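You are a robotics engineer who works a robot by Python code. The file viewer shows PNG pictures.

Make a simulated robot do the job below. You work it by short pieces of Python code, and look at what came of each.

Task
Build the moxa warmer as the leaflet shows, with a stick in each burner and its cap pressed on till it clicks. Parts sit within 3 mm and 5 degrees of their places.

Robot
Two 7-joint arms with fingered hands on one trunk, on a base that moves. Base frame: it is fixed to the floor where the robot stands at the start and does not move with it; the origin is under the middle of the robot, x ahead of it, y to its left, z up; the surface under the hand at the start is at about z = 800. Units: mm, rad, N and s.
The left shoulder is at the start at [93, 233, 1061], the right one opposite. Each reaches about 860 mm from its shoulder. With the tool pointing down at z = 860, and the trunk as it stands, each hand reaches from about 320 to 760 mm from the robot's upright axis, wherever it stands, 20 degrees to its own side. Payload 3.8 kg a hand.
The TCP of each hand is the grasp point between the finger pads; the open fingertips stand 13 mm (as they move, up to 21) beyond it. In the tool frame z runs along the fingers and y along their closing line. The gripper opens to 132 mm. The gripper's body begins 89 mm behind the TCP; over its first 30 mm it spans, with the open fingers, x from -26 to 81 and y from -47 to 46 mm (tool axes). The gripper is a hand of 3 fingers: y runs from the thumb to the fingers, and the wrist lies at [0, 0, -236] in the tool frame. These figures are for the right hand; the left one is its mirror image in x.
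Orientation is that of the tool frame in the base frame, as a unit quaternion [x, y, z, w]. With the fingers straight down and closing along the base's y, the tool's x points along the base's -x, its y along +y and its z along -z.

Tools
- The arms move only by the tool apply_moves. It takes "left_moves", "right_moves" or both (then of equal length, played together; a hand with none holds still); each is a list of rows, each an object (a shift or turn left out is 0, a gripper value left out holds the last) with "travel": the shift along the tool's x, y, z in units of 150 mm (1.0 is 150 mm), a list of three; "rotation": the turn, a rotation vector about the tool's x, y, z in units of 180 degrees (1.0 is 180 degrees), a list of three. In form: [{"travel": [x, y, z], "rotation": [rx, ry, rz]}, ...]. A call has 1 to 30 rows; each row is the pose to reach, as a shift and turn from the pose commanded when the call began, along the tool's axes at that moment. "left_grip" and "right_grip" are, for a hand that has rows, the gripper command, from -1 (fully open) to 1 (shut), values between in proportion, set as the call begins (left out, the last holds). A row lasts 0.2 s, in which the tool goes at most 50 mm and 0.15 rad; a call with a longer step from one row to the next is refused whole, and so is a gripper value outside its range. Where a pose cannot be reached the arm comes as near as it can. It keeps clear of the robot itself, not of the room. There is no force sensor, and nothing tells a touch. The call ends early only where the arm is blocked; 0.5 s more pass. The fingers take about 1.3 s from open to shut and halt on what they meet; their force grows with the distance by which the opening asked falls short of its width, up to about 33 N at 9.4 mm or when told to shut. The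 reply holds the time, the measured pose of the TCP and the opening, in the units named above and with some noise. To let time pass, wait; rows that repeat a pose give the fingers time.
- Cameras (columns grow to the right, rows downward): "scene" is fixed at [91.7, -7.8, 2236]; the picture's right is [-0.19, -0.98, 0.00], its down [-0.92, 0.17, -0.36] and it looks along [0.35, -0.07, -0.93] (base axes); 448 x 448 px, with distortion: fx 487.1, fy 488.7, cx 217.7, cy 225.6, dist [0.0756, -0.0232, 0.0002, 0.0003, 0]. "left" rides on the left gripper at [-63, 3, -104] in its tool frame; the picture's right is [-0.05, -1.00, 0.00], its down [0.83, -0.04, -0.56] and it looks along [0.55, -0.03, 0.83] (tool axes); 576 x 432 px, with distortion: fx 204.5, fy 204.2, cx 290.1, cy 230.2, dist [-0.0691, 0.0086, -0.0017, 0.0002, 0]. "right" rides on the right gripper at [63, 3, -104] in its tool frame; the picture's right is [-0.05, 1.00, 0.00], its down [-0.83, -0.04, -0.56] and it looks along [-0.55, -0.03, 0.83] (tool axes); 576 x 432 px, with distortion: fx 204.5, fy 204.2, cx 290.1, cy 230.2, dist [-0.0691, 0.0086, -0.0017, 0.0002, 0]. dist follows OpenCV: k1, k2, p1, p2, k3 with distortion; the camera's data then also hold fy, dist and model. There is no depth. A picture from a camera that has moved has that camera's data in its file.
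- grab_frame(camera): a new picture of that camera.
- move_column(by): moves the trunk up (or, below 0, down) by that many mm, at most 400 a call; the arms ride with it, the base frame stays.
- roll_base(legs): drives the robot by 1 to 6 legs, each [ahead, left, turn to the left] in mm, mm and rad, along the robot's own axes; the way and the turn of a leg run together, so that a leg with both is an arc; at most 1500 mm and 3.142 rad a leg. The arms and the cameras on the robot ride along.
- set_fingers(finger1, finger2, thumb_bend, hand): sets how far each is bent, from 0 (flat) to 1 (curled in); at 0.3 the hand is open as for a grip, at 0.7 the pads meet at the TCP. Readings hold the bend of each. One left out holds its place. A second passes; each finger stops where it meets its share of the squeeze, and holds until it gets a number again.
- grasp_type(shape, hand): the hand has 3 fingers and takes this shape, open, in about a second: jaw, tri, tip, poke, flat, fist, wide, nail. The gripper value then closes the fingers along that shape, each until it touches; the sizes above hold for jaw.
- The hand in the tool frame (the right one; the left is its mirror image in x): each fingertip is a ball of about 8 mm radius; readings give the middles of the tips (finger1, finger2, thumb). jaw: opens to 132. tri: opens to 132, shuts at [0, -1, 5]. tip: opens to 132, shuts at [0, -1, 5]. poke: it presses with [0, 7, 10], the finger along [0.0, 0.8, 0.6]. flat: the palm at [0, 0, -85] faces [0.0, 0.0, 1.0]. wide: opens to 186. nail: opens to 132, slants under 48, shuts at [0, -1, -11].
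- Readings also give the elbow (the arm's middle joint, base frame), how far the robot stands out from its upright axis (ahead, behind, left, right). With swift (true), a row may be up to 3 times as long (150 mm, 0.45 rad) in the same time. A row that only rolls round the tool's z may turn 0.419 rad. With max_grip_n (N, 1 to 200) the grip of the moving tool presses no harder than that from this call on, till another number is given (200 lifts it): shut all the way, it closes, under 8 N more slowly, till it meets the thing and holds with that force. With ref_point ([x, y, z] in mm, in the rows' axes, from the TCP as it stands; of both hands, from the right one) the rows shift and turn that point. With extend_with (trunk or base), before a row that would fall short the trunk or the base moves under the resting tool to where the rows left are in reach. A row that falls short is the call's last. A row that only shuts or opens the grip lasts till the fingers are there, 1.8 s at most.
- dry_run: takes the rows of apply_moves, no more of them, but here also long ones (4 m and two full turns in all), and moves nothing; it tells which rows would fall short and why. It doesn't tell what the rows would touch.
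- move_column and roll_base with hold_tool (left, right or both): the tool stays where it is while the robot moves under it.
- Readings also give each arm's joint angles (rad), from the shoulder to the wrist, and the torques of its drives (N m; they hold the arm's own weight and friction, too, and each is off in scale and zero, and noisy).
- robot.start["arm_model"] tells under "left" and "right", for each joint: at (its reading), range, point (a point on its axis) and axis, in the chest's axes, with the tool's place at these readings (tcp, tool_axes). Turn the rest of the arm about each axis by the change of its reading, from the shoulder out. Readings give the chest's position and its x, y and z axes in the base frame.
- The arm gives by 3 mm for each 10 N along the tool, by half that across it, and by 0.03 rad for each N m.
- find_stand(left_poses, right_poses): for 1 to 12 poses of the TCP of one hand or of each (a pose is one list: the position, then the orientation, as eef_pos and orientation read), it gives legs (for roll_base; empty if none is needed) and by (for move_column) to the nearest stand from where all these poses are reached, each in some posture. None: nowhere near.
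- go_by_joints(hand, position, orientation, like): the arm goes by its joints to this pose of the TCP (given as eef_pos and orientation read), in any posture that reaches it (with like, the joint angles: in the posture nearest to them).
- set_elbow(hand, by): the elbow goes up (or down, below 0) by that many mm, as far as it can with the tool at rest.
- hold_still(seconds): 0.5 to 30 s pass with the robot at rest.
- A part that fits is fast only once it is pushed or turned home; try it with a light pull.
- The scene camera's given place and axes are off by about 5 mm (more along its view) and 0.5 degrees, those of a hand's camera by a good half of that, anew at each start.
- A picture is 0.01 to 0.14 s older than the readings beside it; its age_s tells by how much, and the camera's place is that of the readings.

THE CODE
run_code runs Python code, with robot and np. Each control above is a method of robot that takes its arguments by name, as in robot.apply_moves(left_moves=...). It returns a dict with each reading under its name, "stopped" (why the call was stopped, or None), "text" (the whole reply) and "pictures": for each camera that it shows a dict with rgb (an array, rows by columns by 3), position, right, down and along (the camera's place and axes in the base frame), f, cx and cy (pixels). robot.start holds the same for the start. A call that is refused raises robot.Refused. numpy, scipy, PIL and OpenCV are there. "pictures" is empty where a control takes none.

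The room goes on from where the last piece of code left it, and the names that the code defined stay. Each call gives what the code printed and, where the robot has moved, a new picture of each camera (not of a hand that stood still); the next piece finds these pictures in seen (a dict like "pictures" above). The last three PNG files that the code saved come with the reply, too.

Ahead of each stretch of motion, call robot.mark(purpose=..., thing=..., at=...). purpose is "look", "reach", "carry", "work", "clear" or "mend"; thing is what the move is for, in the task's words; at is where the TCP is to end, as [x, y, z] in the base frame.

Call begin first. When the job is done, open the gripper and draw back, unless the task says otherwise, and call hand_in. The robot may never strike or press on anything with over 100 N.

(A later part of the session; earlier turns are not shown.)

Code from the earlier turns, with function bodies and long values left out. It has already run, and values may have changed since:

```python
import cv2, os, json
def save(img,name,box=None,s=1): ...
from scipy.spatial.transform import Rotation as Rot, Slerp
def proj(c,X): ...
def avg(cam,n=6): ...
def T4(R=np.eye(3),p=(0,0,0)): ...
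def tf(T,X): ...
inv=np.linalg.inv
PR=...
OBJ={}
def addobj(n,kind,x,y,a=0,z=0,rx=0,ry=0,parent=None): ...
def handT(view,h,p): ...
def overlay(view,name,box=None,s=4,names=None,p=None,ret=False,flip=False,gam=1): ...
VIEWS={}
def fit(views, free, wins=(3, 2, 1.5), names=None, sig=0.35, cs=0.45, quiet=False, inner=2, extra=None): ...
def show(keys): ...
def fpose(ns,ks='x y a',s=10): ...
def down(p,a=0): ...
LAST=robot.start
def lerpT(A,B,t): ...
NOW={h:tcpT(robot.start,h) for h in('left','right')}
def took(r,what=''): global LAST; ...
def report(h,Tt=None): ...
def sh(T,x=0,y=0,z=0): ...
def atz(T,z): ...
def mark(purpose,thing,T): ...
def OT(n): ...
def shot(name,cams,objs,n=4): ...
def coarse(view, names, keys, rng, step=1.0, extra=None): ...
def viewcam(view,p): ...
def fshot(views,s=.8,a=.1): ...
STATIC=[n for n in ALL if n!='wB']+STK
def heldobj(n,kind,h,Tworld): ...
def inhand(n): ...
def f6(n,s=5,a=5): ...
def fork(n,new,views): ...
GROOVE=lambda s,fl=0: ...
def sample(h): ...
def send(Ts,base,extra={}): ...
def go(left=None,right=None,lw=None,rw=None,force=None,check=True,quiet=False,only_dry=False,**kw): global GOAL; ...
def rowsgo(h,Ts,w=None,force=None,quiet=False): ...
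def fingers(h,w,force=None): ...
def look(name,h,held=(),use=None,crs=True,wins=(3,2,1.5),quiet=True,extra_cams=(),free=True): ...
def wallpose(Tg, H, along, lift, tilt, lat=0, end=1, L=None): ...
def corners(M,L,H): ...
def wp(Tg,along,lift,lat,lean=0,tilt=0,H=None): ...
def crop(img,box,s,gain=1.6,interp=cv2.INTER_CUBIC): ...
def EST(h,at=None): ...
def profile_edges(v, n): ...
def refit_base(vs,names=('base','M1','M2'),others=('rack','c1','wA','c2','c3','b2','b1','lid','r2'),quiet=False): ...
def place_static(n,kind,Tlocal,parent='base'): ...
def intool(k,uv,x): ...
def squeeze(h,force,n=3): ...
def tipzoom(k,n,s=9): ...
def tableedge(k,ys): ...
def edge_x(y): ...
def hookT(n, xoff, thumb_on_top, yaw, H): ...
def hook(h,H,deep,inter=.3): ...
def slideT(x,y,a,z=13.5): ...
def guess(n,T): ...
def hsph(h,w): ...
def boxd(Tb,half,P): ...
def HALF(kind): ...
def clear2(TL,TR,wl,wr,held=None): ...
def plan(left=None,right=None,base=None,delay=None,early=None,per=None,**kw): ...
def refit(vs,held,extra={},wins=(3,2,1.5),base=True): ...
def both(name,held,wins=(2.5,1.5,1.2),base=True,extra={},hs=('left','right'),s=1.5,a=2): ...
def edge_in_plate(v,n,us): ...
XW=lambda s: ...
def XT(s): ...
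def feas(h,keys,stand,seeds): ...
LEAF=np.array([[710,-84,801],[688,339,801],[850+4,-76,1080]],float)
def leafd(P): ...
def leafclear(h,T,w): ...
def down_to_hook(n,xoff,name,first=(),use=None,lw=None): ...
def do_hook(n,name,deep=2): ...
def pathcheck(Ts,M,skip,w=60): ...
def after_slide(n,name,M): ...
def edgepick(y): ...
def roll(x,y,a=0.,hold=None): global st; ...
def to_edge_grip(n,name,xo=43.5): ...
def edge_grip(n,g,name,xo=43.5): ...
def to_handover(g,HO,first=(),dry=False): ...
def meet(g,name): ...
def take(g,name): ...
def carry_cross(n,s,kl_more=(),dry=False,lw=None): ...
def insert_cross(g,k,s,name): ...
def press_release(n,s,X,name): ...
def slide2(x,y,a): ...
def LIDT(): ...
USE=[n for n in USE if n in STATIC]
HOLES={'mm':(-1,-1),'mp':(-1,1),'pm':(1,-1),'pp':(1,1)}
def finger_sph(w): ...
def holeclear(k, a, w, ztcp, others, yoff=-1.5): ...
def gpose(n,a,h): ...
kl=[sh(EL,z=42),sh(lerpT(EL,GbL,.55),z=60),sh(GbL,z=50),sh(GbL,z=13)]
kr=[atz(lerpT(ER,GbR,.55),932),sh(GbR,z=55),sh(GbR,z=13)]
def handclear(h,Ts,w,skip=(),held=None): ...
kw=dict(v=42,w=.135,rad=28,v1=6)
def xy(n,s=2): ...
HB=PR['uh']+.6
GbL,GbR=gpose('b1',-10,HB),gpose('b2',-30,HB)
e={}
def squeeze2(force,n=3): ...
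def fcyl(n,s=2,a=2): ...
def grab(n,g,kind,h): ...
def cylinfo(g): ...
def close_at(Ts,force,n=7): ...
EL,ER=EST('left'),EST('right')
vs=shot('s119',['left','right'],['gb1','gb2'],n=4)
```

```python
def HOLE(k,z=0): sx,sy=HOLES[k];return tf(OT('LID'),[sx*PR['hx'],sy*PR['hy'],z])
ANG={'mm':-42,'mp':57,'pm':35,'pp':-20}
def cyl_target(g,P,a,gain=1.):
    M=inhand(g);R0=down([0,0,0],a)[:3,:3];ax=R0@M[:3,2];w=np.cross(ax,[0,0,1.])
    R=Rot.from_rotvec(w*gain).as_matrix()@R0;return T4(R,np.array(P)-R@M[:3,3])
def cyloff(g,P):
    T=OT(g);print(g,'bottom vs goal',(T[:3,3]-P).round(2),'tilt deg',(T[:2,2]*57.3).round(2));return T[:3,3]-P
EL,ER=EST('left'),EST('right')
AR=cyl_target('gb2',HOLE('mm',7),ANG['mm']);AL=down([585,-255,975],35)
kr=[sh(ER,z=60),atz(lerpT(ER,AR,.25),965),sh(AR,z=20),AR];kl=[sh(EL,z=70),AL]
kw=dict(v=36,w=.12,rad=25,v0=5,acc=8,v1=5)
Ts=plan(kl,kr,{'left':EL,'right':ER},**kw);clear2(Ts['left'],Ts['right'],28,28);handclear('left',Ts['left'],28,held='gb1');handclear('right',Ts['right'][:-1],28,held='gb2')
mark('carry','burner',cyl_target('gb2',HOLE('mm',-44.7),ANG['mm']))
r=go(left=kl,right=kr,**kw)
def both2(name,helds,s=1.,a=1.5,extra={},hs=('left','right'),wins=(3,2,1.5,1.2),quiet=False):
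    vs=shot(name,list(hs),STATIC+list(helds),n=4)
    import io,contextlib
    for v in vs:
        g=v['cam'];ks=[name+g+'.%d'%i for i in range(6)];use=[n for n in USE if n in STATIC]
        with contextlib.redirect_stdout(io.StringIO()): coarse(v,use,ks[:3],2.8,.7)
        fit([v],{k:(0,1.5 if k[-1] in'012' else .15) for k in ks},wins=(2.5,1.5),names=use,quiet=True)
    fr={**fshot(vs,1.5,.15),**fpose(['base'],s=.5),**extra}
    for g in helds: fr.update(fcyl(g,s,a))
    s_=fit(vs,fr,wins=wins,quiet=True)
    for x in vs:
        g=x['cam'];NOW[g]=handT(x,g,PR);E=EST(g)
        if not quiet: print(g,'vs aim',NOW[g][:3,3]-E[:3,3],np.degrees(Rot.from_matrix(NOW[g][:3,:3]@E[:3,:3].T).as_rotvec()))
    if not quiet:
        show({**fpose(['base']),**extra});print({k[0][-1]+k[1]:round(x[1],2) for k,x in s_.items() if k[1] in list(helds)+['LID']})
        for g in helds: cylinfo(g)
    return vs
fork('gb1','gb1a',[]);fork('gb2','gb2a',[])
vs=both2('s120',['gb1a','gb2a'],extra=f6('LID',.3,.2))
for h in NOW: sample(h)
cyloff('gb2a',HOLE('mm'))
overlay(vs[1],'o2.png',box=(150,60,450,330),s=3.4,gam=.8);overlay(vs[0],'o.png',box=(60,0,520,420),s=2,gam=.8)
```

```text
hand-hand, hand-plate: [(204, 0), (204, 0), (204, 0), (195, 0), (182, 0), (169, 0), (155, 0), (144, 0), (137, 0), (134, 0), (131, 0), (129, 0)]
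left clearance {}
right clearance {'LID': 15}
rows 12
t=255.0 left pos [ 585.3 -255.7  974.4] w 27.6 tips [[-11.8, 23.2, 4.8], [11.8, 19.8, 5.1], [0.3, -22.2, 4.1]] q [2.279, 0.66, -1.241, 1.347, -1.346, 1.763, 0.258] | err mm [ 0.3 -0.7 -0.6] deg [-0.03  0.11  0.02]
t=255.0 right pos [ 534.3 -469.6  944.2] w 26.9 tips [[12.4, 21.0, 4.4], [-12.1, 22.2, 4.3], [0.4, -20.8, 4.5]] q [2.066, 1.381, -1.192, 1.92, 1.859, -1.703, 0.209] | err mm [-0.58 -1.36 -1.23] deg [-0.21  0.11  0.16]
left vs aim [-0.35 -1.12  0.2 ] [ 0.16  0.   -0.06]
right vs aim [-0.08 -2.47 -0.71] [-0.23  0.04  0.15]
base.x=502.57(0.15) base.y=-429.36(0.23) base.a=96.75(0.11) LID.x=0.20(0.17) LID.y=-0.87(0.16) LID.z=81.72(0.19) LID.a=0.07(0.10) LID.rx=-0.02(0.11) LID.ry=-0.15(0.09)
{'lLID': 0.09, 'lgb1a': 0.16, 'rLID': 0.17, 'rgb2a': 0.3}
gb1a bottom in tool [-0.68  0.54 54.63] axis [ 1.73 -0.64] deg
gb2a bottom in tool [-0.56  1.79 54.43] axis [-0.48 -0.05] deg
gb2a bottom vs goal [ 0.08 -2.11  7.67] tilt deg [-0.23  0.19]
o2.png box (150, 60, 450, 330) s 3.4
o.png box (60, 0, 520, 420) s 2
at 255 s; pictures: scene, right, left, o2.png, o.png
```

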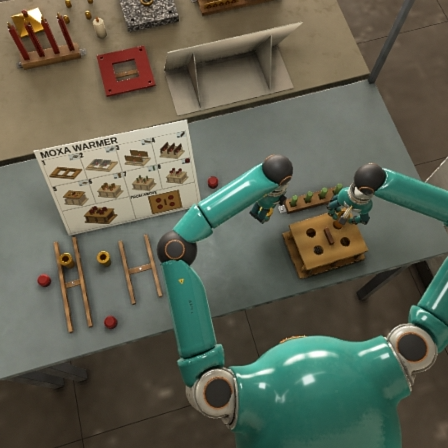

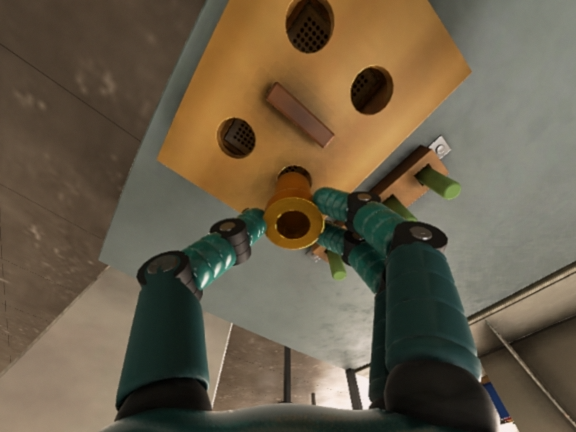

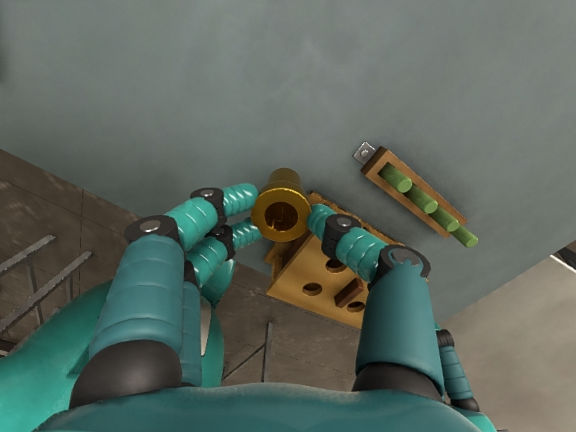

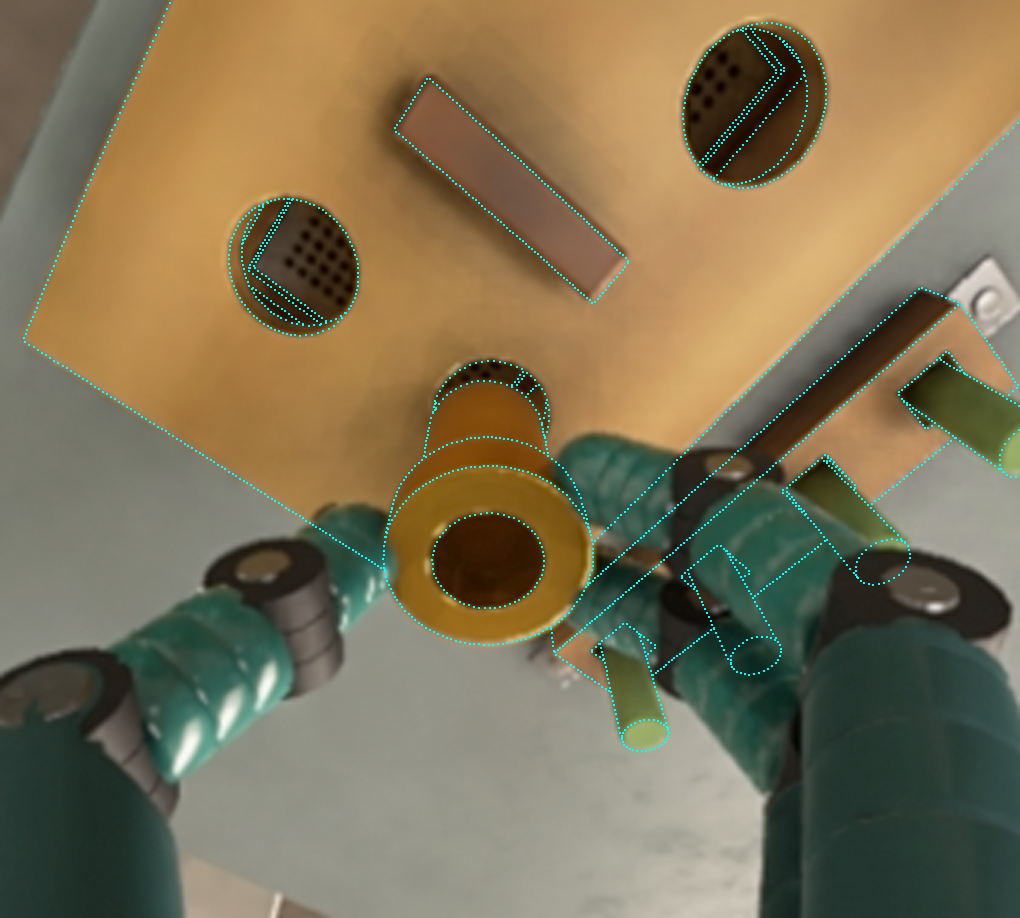

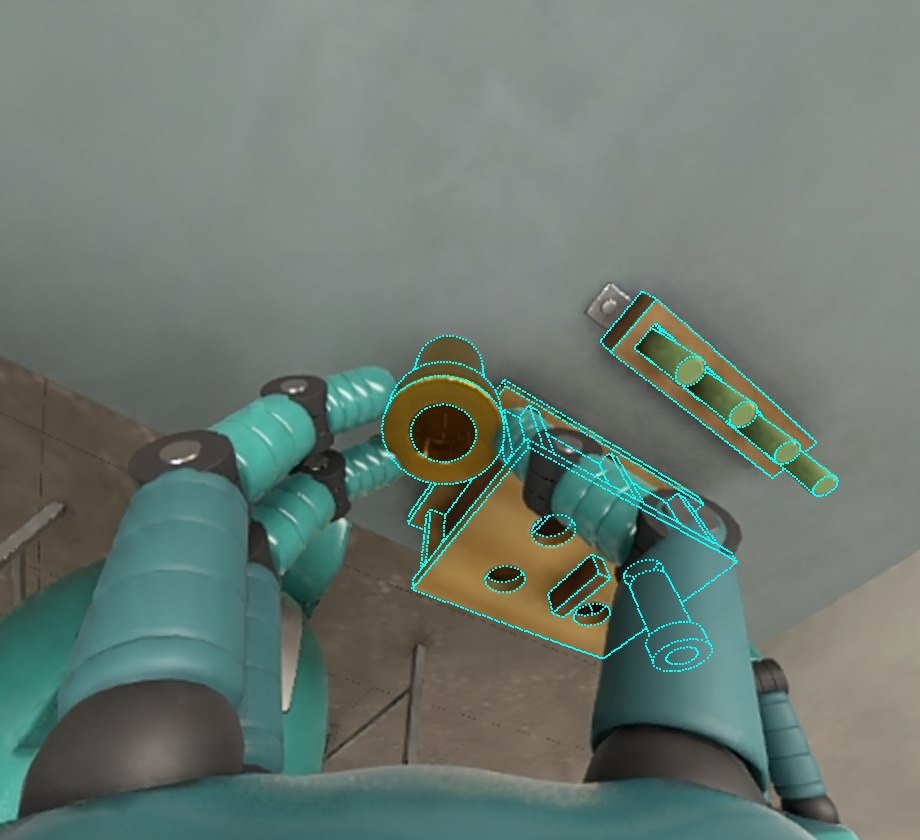

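```python
cal=[VIEWS[k] for k in('s117l','s117r','s118l','s118r','s95l','s87l')]
fr={k:(None,.5) for k in('ur','uR','ui','uh','uc')};fr.update(xy('b1'));fr.update(xy('b2'));fr.update(fshot(cal,1.5,.15))
sv=dict(PR);s_=fit(cal,fr,wins=(2,1.5,1.2),quiet=True);show({k:0 for k in('ur','uR','ui','uh','uc','b1.x','b1.y','b2.x','b2.y')})
for k in('base.x','base.y','base.a'): PR[k]=sv[k]
for k in('s118l','s118r'): print(handT(VIEWS[k],VIEWS[k]['cam'],PR)[:3,3])
def refit_held(vs,g,z=None,s=1.5,a=2):
    fr=fcyl(g,s,a)
    if z is not None: fr[g+'.z']=(z,.15)
    s_=fit(vs,fr,wins=(2.5,1.5,1.2),names=[g],quiet=True);cylinfo(g);print({k:round(x[1],2) for k,x in s_.items()})
refit_held(vs,'gb2a');cyloff('gb2a',HOLE('mm'))
refit_held(vs,'gb2a',56.4);cyloff('gb2a',HOLE('mm'))
refit_held(vs,'gb1a');refit_held(vs,'gb1a',56.9)
overlay(vs[1],'o2.png',box=(250,150,340,260),s=8,gam=.8)
```

```text
ur=13.64(0.05) uR=17.91(0.03) ui=9.89(0.03) uh=56.85(0.07) uc=12.03(0.11) b1.x=702.88(0.04) b1.y=-142.25(0.06) b2.x=746.73(0.07) b2.y=-453.14(0.09)
[ 701.56 -142.78  857.98]
[ 744.99 -455.5   857.38]
gb2a bottom in tool [-0.98  1.85 55.82] axis [-0.15  0.08] deg
{('s120r', 'gb2a'): 0.21}
gb2a bottom vs goal [ 0.43 -2.35  6.28] tilt deg [-0.07 -0.12]
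gb2a bottom in tool [-1.19  1.82 56.36] axis [-0.06  0.09] deg
{('s120r', 'gb2a'): 0.24}
gb2a bottom vs goal [ 0.57 -2.5   5.73] tilt deg [-0.01 -0.19]
gb1a bottom in tool [-0.23  0.5  55.97] axis [ 1.5  -0.75] deg
{('s120l', 'gb1a'): 0.16}
gb1a bottom in tool [ 0.1   0.51 56.83] axis [ 1.41 -0.74] deg
{('s120l', 'gb1a'): 0.24}
o2.png box (250, 150, 340, 260) s 8
at 255 s; pictures: o2.png
```

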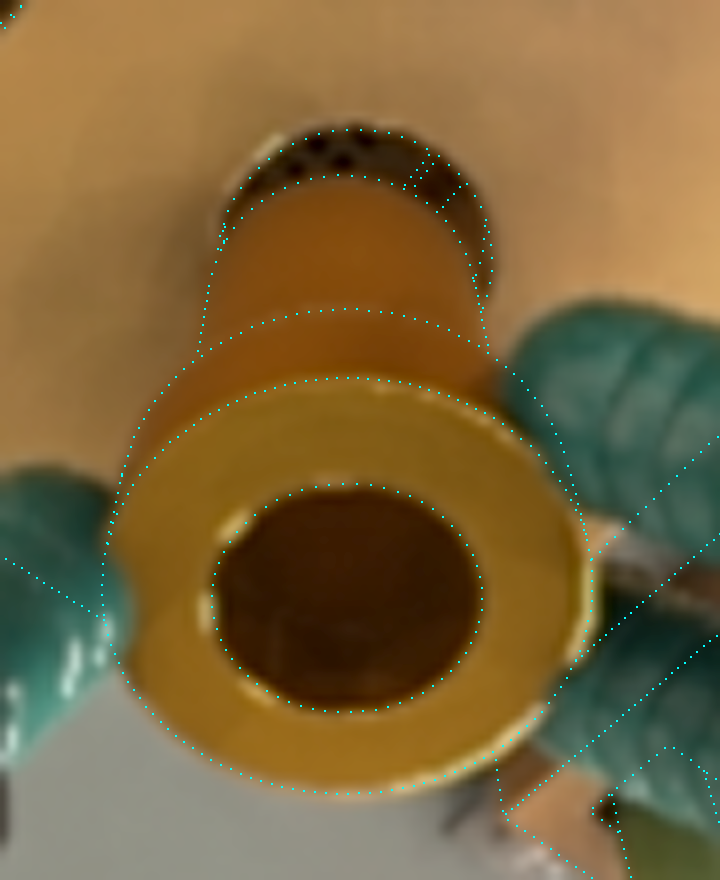

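```python
def nudge(h,g,P,z,gain=.8,tilt=.7,rows=None):
    # move the held round part toward the axis through P, its bottom to P.z+z
    T=OT(g);d=np.array(P)-T[:3,3];E=EST(h);w=np.cross(T[:3,2],[0,0,1.])*tilt;R=Rot.from_rotvec(w).as_matrix()
    b=tf(E@inhand(g),[0,0,0]);out=[]
    for zz in(rows or [z]):
        b2=b+[d[0]*gain,d[1]*gain,d[2]+zz];out.append(T4(R@E[:3,:3],b2+R@(E[:3,3]-b)))
    return rowsgo(h,out,quiet=True)
def see(name,g,h,z=None,hs=None,others=()):
    g2=fork(g,name+'g',[]);ex={}
    vs=shot(name,list(hs or [h]),STATIC+[g2]+list(others),n=4)
    import io,contextlib
    for v in vs:
        k=v['cam'];ks=[name+k+'.%d'%i for i in range(6)];use=[n for n in USE if n in STATIC]
        with contextlib.redirect_stdout(io.StringIO()): coarse(v,use,ks[:3],2.8,.7)
        fit([v],{q:(0,1.5 if q[-1] in'012' else .15) for q in ks},wins=(2.5,1.5),names=use,quiet=True)
    fr={**fshot(vs,1.5,.15),**fpose(['base'],s=.4),**fcyl(g2,.8,1.2)}
    if z is not None: fr[g2+'.z']=(z,.15)
    fit(vs,fr,wins=(2.5,1.5,1.2),quiet=True)
    NOW[h]=handT(vs[0],h,PR);E=EST(h);print(h,'vs aim',(NOW[h][:3,3]-E[:3,3]).round(2));cylinfo(g2);return g2,vs[0]
nudge('right','gb2a',HOLE('mm'),2.2)
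g,v=see('s121','gb2a','right',56.4);sample('right');d=cyloff(g,HOLE('mm'))
overlay(v,'o2.png',box=(250,150,340,260),s=8,gam=.8)
```

```text
right vs aim [1.2  0.53 0.08]
s121g bottom in tool [-1.01  1.71 56.37] axis [ 0.12 -0.02] deg
s121g bottom vs goal [0.89 0.7  2.41] tilt deg [ 0.26 -0.34]
o2.png box (250, 150, 340, 260) s 8
at 256 s; pictures: scene, right, o2.png
```

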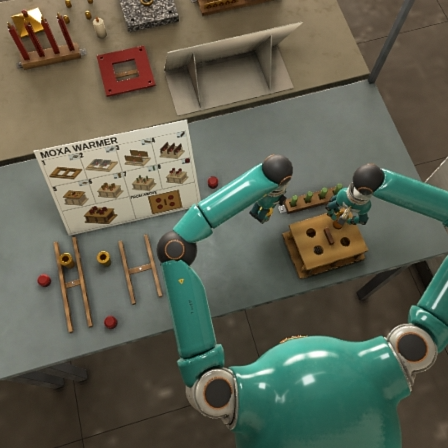

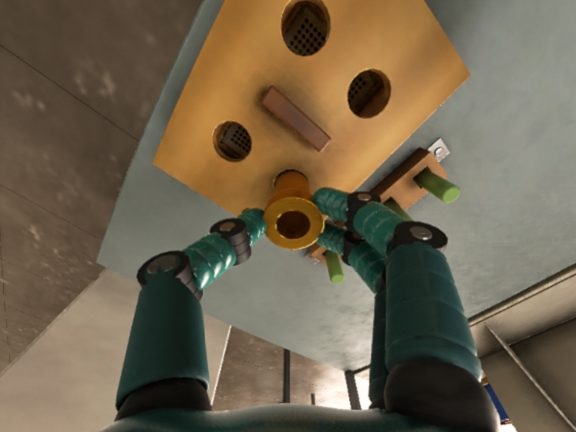

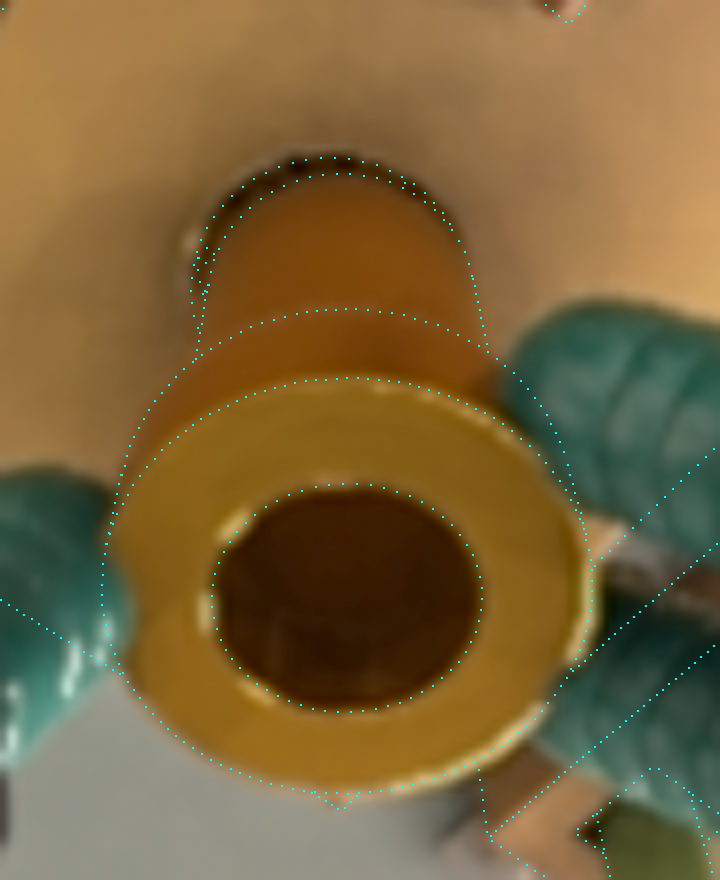

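```python
def seat_burner(g,h,k,name,z):
    P=HOLE(k)
    nudge(h,g,P,None,gain=.75,rows=[1.2,-.8,-3])
    g,v=see(name,g,h,None);d=cyloff(g,HOLE(k))
    if d[2]>-1.6: return g,v,False
    sample(h);zs=-(PR['uh']-PR['uc'])
    nudge(h,g,HOLE(k),None,gain=.6,tilt=.5,rows=[-9,-19,-29,-37,zs+3,zs+1.2])
    g,v=see(name+'b',g,h,None);d=cyloff(g,HOLE(k,zs));print('hand above lid',NOW[h][2,3]-HOLE(k)[2])
    return g,v,True
g,v,ok=seat_burner(g,'right','mm','s122',56.4);print(ok)
overlay(v,'o2.png',box=(200,100,400,290),s=4.5,gam=.8)
```

```text
right vs aim [-1.31  0.37 -0.14]
s122g bottom in tool [-0.98  1.85 55.81] axis [-0.21  0.22] deg
s122g bottom vs goal [-1.52  1.07 -2.53] tilt deg [-0.13 -0.33]
right vs aim [0.2  0.13 0.57]
s122bg bottom in tool [-1.14  1.87 55.59] axis [-0.01  0.1 ] deg
s122bg bottom vs goal [ 1.59 -0.21  2.21] tilt deg [-0.13  0.32]
hand above lid 12.981462243539909
True
o2.png box (200, 100, 400, 290) s 4.5
at 258 s; pictures: scene, right, o2.png
```

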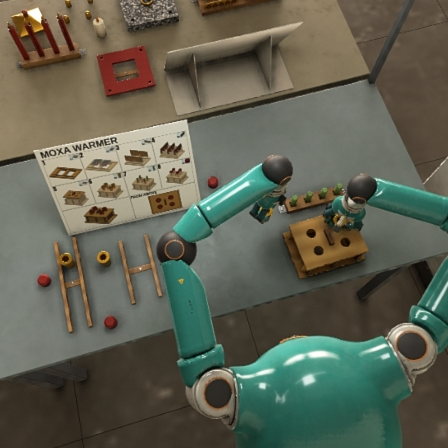

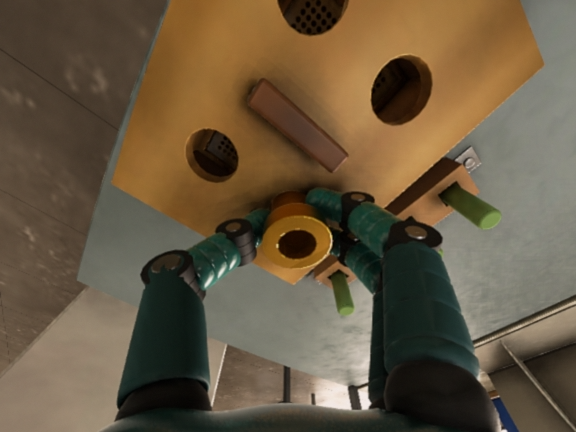

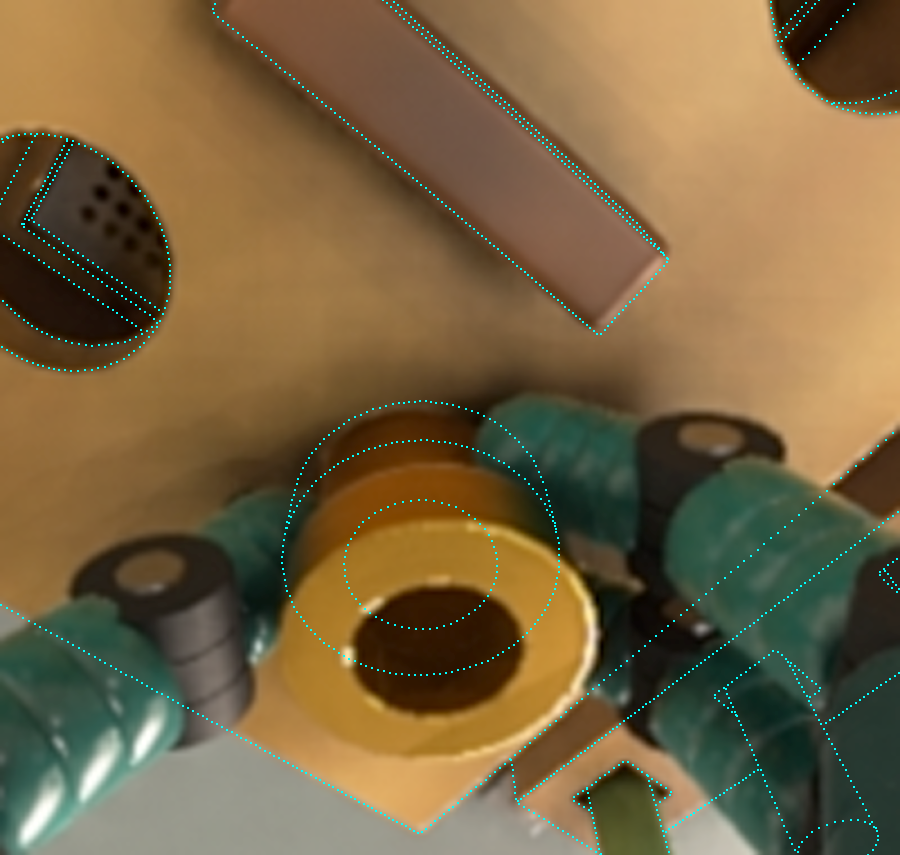

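```python
report('right');print(LAST['right_joint torques'])
g2=fork(g,'gb2x',[])
vs=shot('s123',['right','left'],STATIC+[g2],n=5)
for x in vs: fit([x],fshot([x],1.5,.15),wins=(3,2,1.5),names=[n for n in USE if n in STATIC],quiet=True)
PR[g2+'.z']-=16
coarse(vs[0],[g2],[g2+'.x',g2+'.y',g2+'.z'],[5,5,8],[.6,.6,.7])
fit(vs,fcyl(g2,3,4),wins=(3,2,1.5,1.2),names=[g2],quiet=True);NOW['right']=handT(vs[0],'right',PR);cylinfo(g2);cyloff(g2,HOLE('mm',-(PR['uh']-PR['uc'])))
overlay(vs[0],'o2.png',box=(230,160,370,290),s=6.5,gam=.7);overlay(vs[1],'o.png',box=(300,260,440,380),s=6.5,gam=.7)
c=avg('scene',4);save(crop(c['rgb'],(270,170,400,290),7,1.3),'a.png')
```

```text
t=258.1 right pos [ 534. -467.  897.] w 24.5 tips [[12.0, 18.5, 3.6], [-12.2, 18.0, 3.7], [0.7, -16.8, 2.2]] q [1.976, 1.367, -1.234, 1.976, 1.766, -1.606, 0.237]
[10.48, 5.17, 5.25, -1.96, -0.03, 0.39, 0.11]
coarse {'gb2x.x': np.float64(-2.0), 'gb2x.y': np.float64(1.6), 'gb2x.z': np.float64(0.4)} score 19.6 median 6.6
gb2x bottom in tool [ 1.64  1.69 37.47] axis [ 2.97 -1.88] deg
gb2x bottom vs goal [-1.36  2.11 20.97] tilt deg [ 3.34 -0.17]
o2.png box (230, 160, 370, 290) s 6.5
o.png box (300, 260, 440, 380) s 6.5
at 258 s; pictures: o2.png, o.png, a.png
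```

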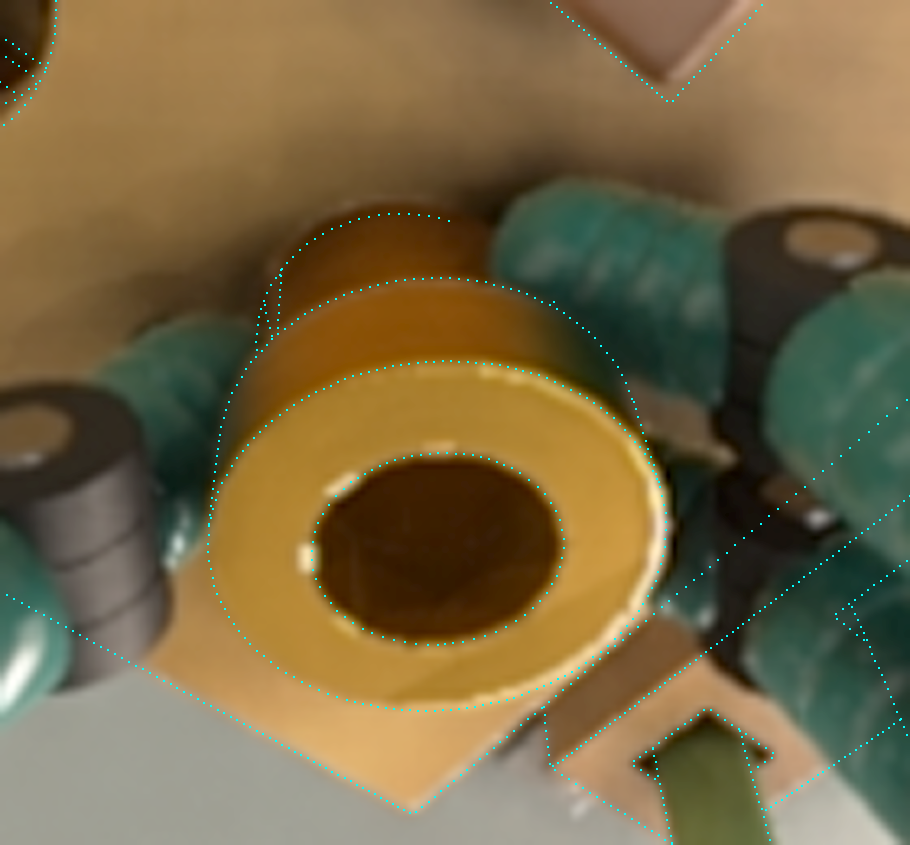

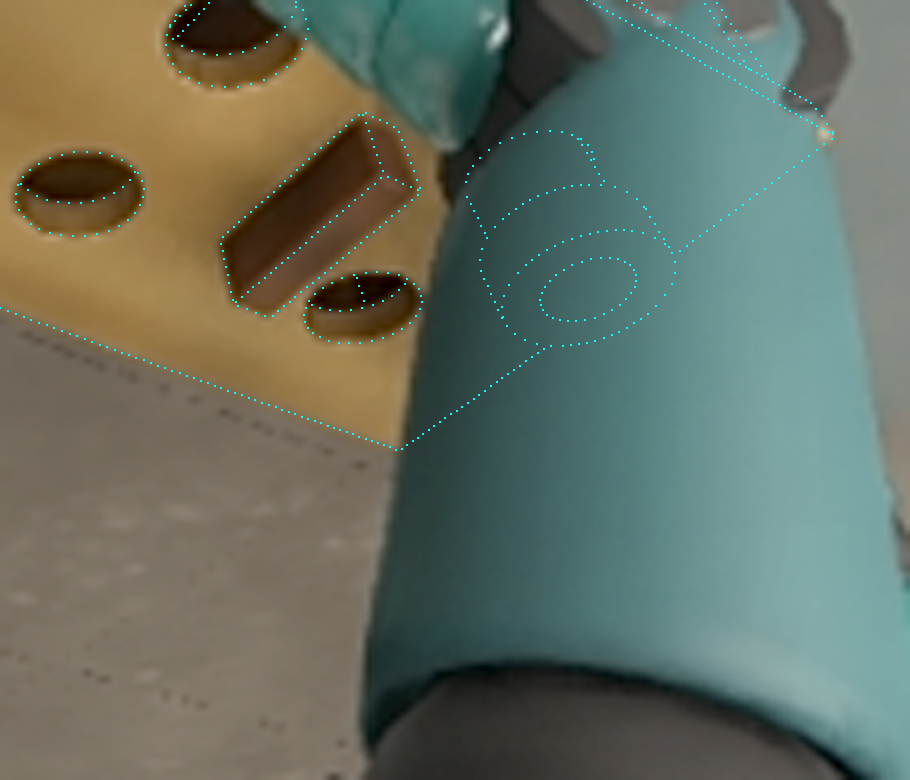

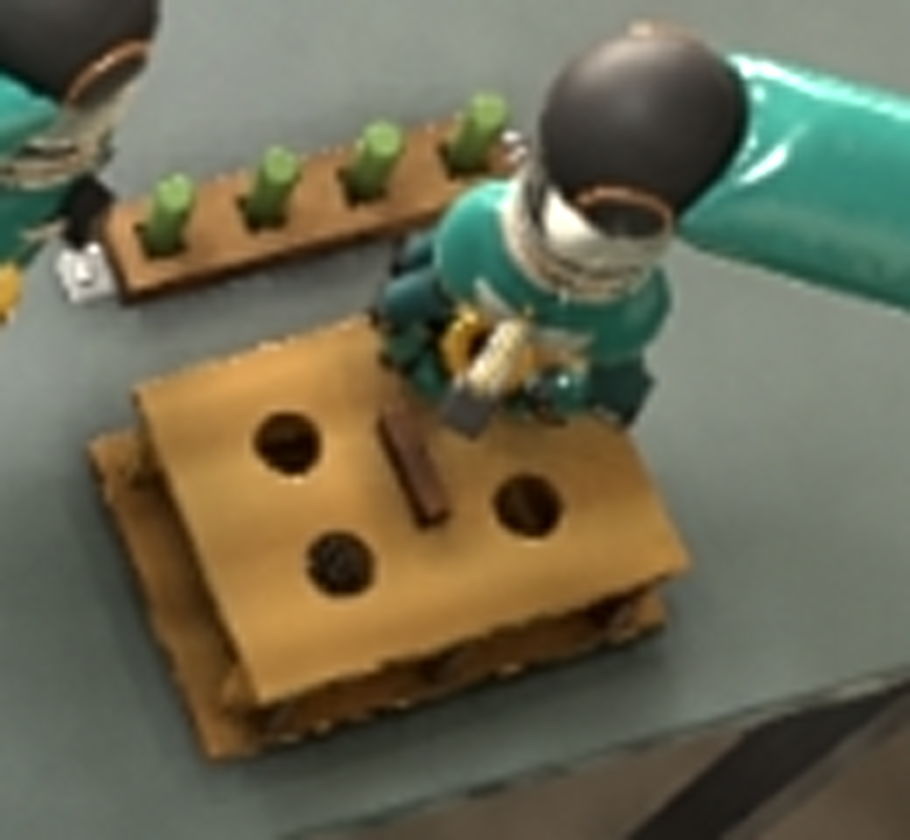

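```python
def unleaf(v,ppm=2.4,reg=(0,423,0,315)):
    c=viewcam(v,PR);o=LEAF[1];u=LEAF[0]-o;u/=np.linalg.norm(u);w=LEAF[2]-LEAF[0];w-=u*(w@u);w/=np.linalg.norm(w)
    a,b=np.meshgrid(np.arange(reg[0],reg[1],1/ppm),np.arange(reg[3],reg[2],-1/ppm))
    P=o+a[...,None]*u+b[...,None]*w;q=proj(c,P.reshape(-1,3)).reshape(*a.shape,2).astype(np.float32)
    return cv2.remap(c['rgb'],q[...,0],q[...,1],cv2.INTER_CUBIC)
save(unleaf(VIEWS['s79l'],4,(170,430,0,200)),'a.png');save(unleaf(VIEWS['s79r'],2.6,(0,430,0,260)),'b.png');save(unleaf(VIEWS['s106l'],4,(170,430,0,200)),'c.png')
print([k for k in VIEWS][:40])
```

```text
['s0s', 's0l', 's0r', 's1l', 's1s', 's2l', 's3r', 's3l', 's3s', 's4r', 's4s', 's5r', 's6r', 's7r', 's8r', 's8l', 's9r', 's10r', 's11r', 's12r', 's13r', 's14r', 's15r', 's15s', 's16r', 's17r', 's18r', 's19r', 's20r', 's20l', 's21r', 's21l', 's22r', 's22l', 's23r', 's23l', 's24r', 's24l', 's25r', 's25l']
at 258 s; pictures: a.png, b.png, c.png
```

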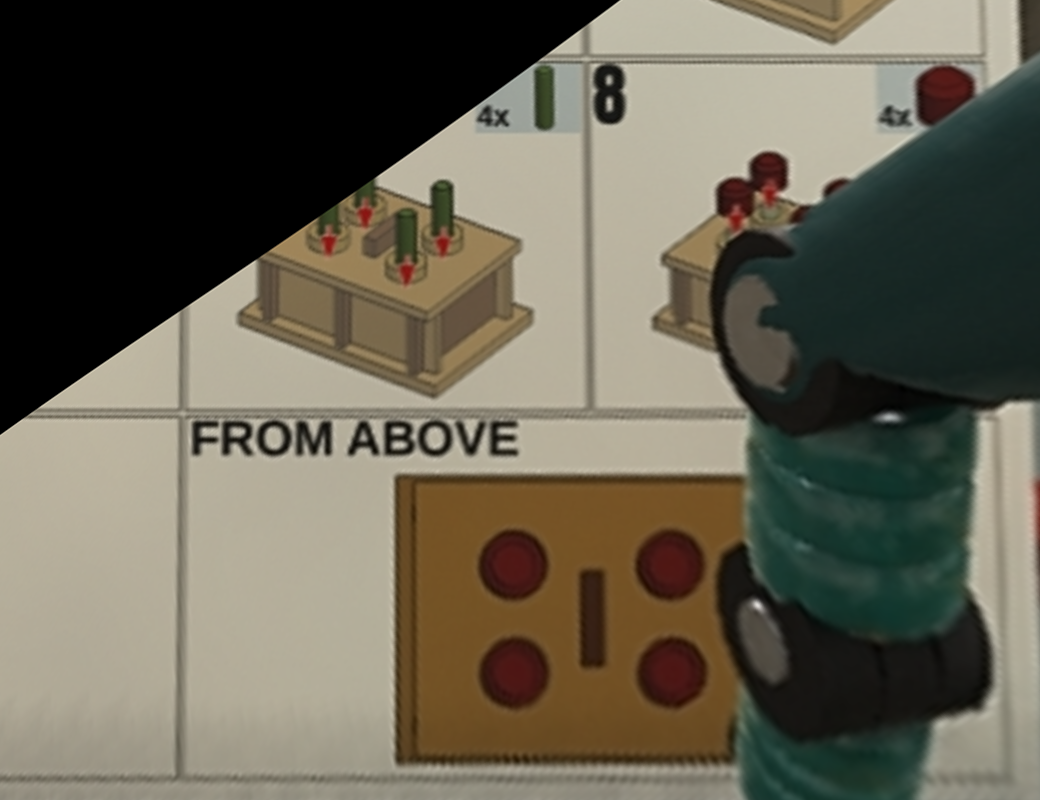

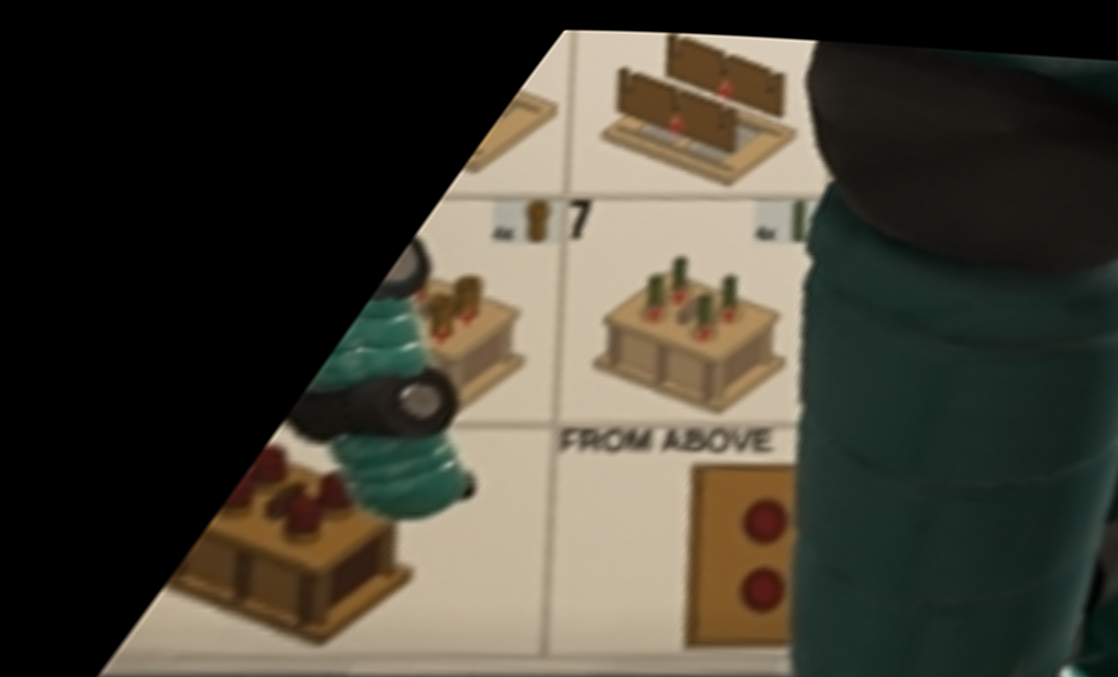

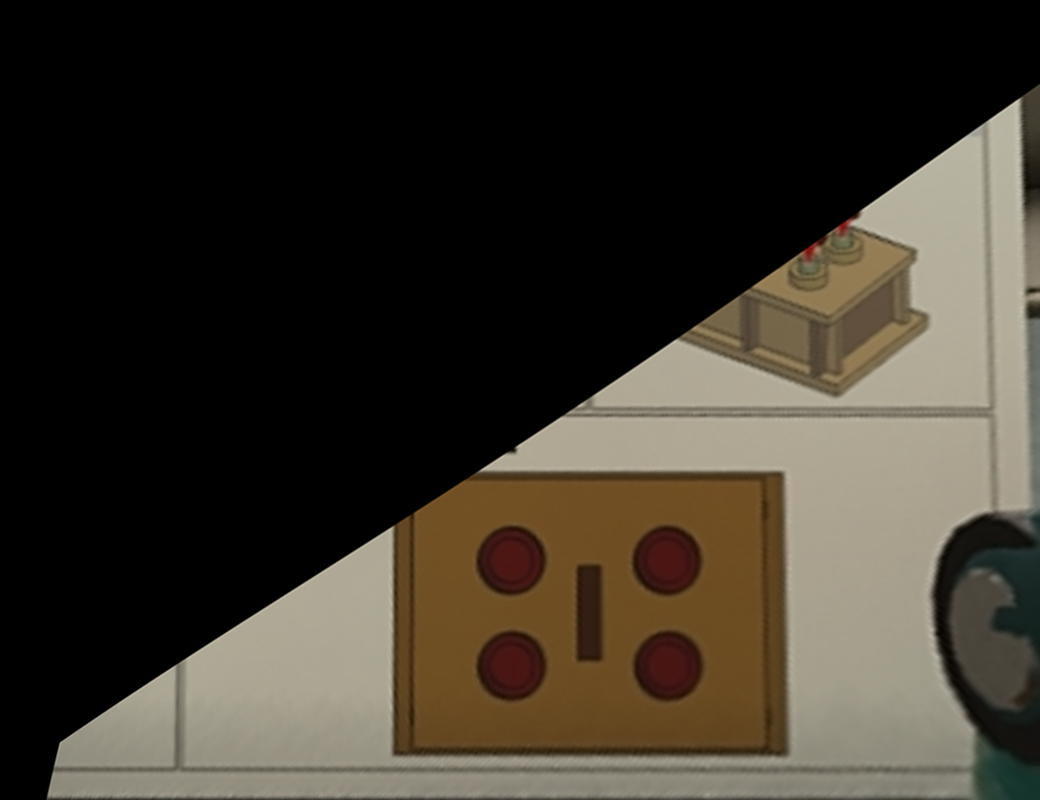

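```python
robot.mark(purpose='mend',thing='burner',at=[float(x) for x in NOW['right'][:3,3].round(1)])
r=fingers('right',44,force=5)
def seat_obj(n,kind,k,z):
    sx,sy=HOLES[k];addobj(n,kind,sx*PR['hx'],sy*PR['hy'],z=z,parent='LID');STATIC.append(n)
c=avg('right',4);save(crop(c['rgb'],(200,130,400,300),4.5,1.2),'a.png')
```

```text
t=259.6 right pos [ 535.  -466.7  897.3] w 46.2 tips [[11.4, 32.5, 4.9], [-12.2, 31.5, 4.9], [0.4, -30.7, 4.0]] q [1.976, 1.368, -1.232, 1.977, 1.768, -1.6, 0.237]
at 260 s; pictures: scene, right, a.png
```

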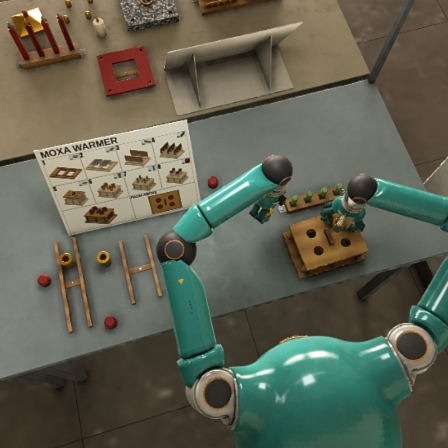

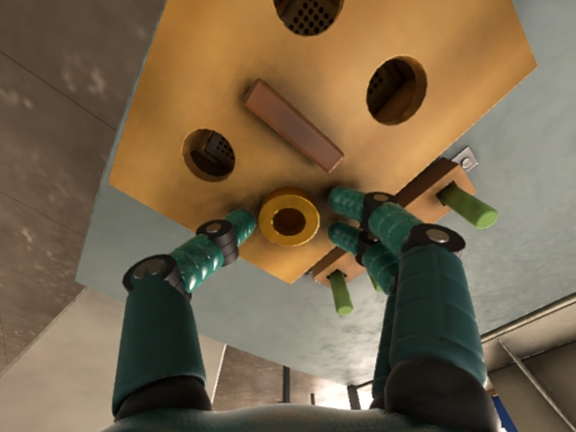

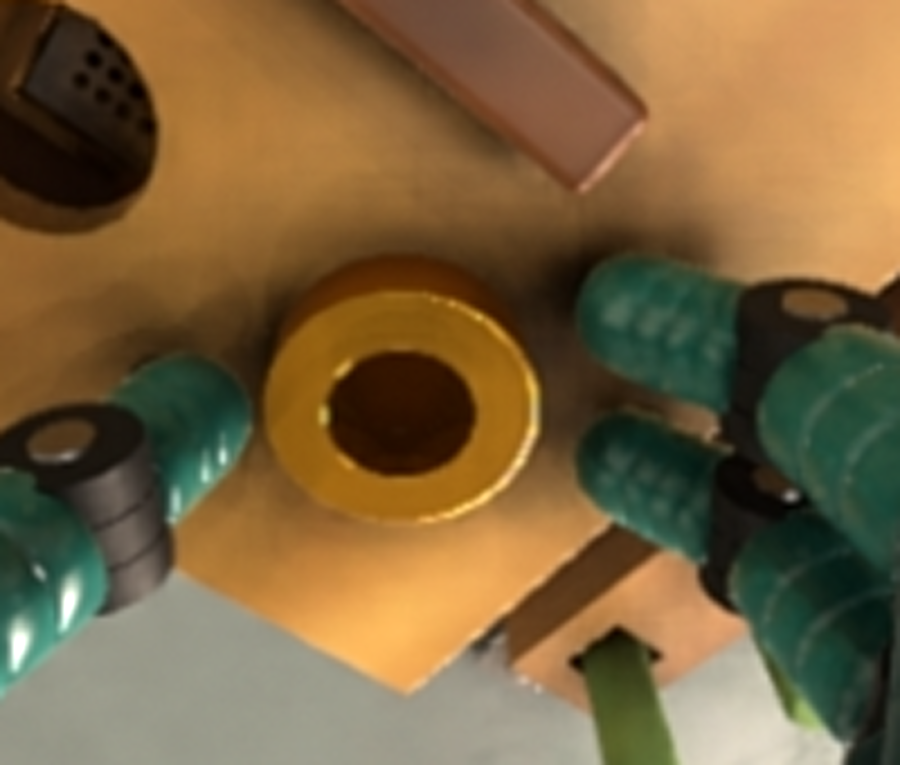

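```python
ZS=-(PR['uh']-PR['uc'])
seat_obj('Bmm','burner','mm',ZS)
def lookbox(name,hs,helds=(),extra={},rng=4,bs=1.5):
    import io,contextlib
    vs=shot(name,list(hs),STATIC+list(helds),n=4)
    fixed=[n for n in STATIC if OBJ[n]['parent'] is None and n!='base']
    for v in vs:
        k=v['cam'];ks=[name+k+'.%d'%i for i in range(6)]
        with contextlib.redirect_stdout(io.StringIO()): coarse(v,['LID'],ks[:3],rng,.7)
        fit([v],{q:(0,2 if q[-1] in'012' else .2) for q in ks},wins=(2.5,1.5),names=['LID'],quiet=True)
    s_=fit(vs,{**fshot(vs,1.5,.15),**fpose(['base'],s=bs),**extra},wins=(4,3,2,1.5,1.2),quiet=True)
    for x in vs:
        g=x['cam'];NOW[g]=handT(x,g,PR);print(g,'vs aim',(NOW[g][:3,3]-EST(g)[:3,3]).round(2),'vs reading',(NOW[g][:3,3]-LAST[g+'_eef_pos']).round(2))
    show({**fpose(['base']),**extra});print({k[0][-1]+k[1]:round(x[1],2) for k,x in s_.items() if x[0]>40});return vs
vs=lookbox('s124',['right','left'],helds=['gb1a'],extra={**fcyl('Bmm',1.5,1),**f6('LID',.4,.3)})
print(ZS)
overlay(vs[0],'o2.png',box=(60,0,560,340),s=2.1,gam=.8);overlay(vs[1],'o.png',box=(240,130,500,350),s=4,gam=.8)
```

```text
right vs aim [0.28 1.38 1.3 ] vs reading [ 0.15  0.1  -0.96]
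left vs aim [-0.27  0.76 -0.71] vs reading [-1.69 -0.66  0.35]
base.x=501.45(0.15) base.y=-429.69(0.23) base.a=96.47(0.11) Bmm.x=-41.33(0.64) Bmm.y=-28.40(0.57) Bmm.z=-44.29(0.38) Bmm.rx=0.04(0.56) Bmm.ry=-0.30(0.58) LID.x=0.47(0.18) LID.y=-0.27(0.17) LID.z=81.73(0.19) LID.a=0.31(0.10) LID.rx=0.02(0.09) LID.ry=-0.09(0.07)
{'rbase': 0.46, 'rrack': 0.14, 'rt1': 0.44, 'rt4': 0.38, 'rLID': 0.26, 'rBmm': 0.18, 'lbase': 0.27, 'lrack': 0.13, 'lt1': 0.39, 'lt2': 0.38, 'lt3': 0.31, 'lt4': 0.52, 'lLID': 0.1, 'lgb1a': 0.26}
-44.82091289163513
o2.png box (60, 0, 560, 340) s 2.1
o.png box (240, 130, 500, 350) s 4
at 260 s; pictures: o2.png, o.png
```

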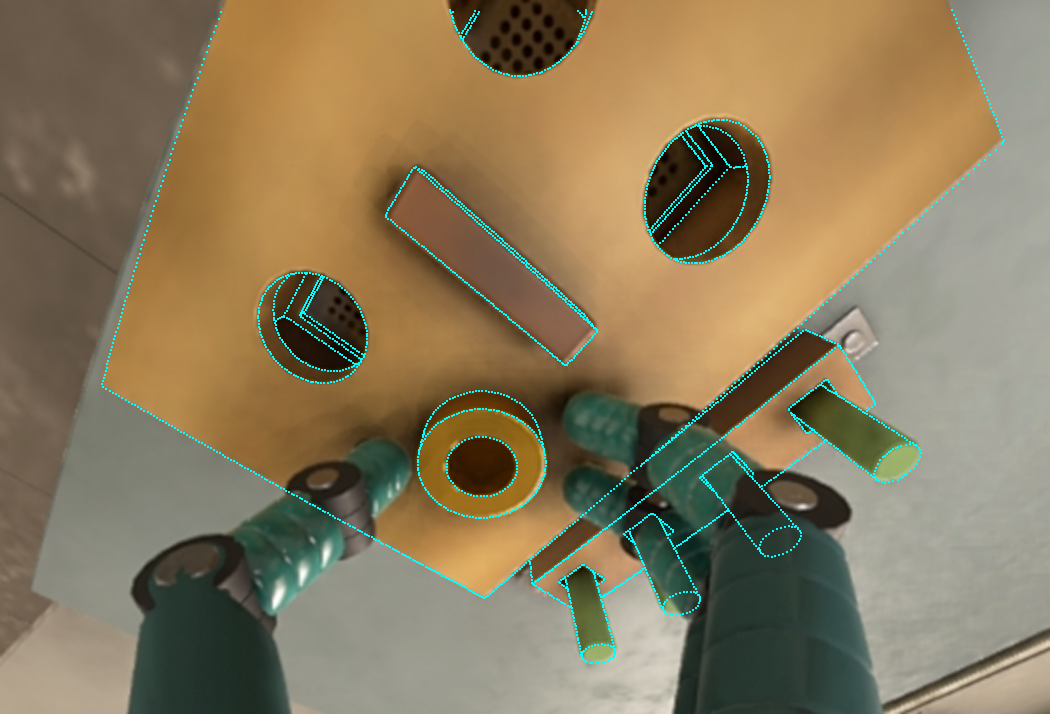

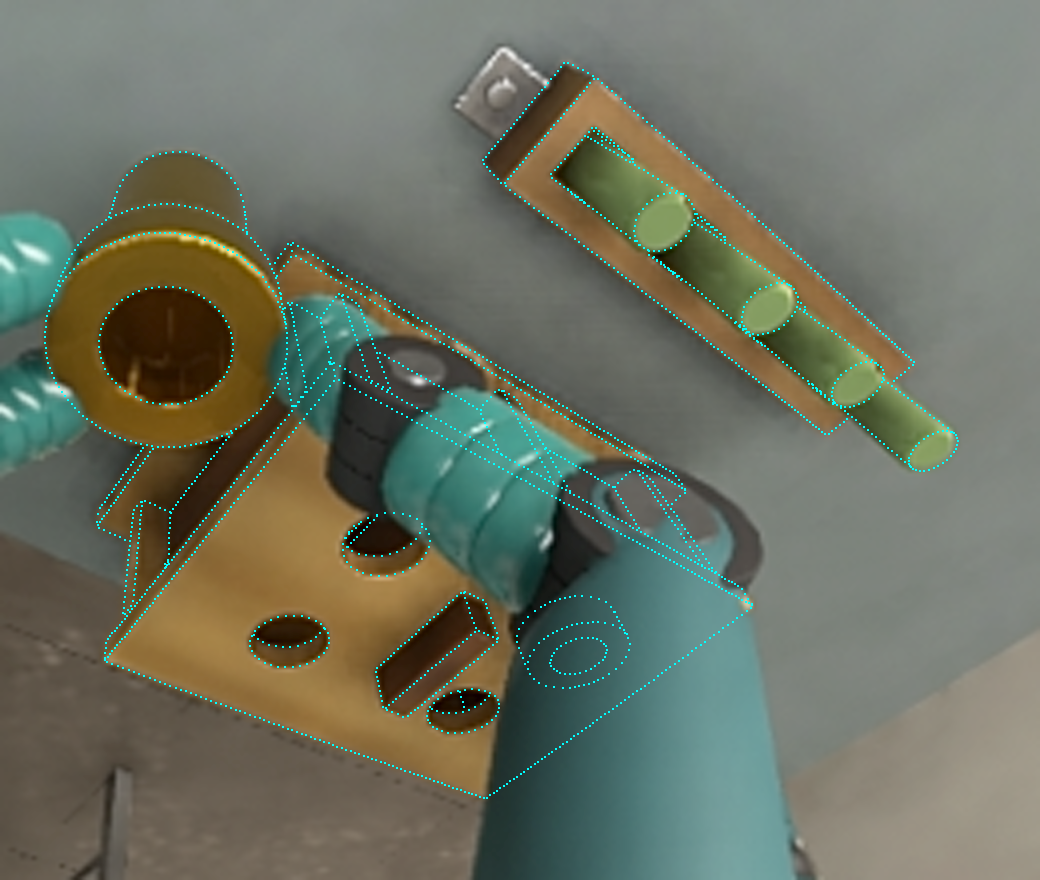

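```python
USE.append('Bmm');sample('right')
EL,ER=EST('left'),EST('right')
def spose(n,a,h): return down(tf(OT(n),[0,0,PR['sh']+h]),a)@T4(p=(0,-2.6,0))
WR=spose('t4',-85,28)
AL=cyl_target('gb1a',HOLE('mp',7),ANG['mp'])
kr=[sh(ER,z=42),atz(lerpT(ER,WR,.75),935),WR];kl=[sh(AL,z=30,x=8,y=15),AL]
kw=dict(v=38,w=.13,rad=22,v1=5,delay={'left':3},early={'right':2})
Ts=plan(kl,kr,{'left':EL,'right':ER},**kw);clear2(Ts['left'],Ts['right'],28,40);handclear('left',Ts['left'][:-1],28,held='gb1a');handclear('right',Ts['right'][1:],40)
print(AL[:3,3],EL[:3,3])
go(left=kl,right=kr,only_dry=True,**kw)
```

```text
hand-hand, hand-plate: [(129, 0), (127, 0), (121, 0), (97, 0), (69, 0), (42, 0), (31, 0), (43, 0), (64, 0), (74, 0), (80, 0), (83, 0), (85, 0)]
left clearance {'LID': 14, 'Bmm': 23}
right clearance {'t4': 22, 'LID': 23, 'Bmm': 21}
[ 479.12 -476.02  946.48] [ 584.69 -256.02  975.16]
13 every row is in reach
left fingertips at the last pose, as now bent (base frame): [[466.0, -452.0, 943.0], [456.0, -474.0, 942.0], [497.0, -487.0, 943.0]]
right fingertips at the last pose, as now bent (base frame): [[688.0, -498.0, 895.0], [691.0, -522.0, 895.0], [631.0, -515.0, 897.0]]
at 260 s; pictures: scene
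```

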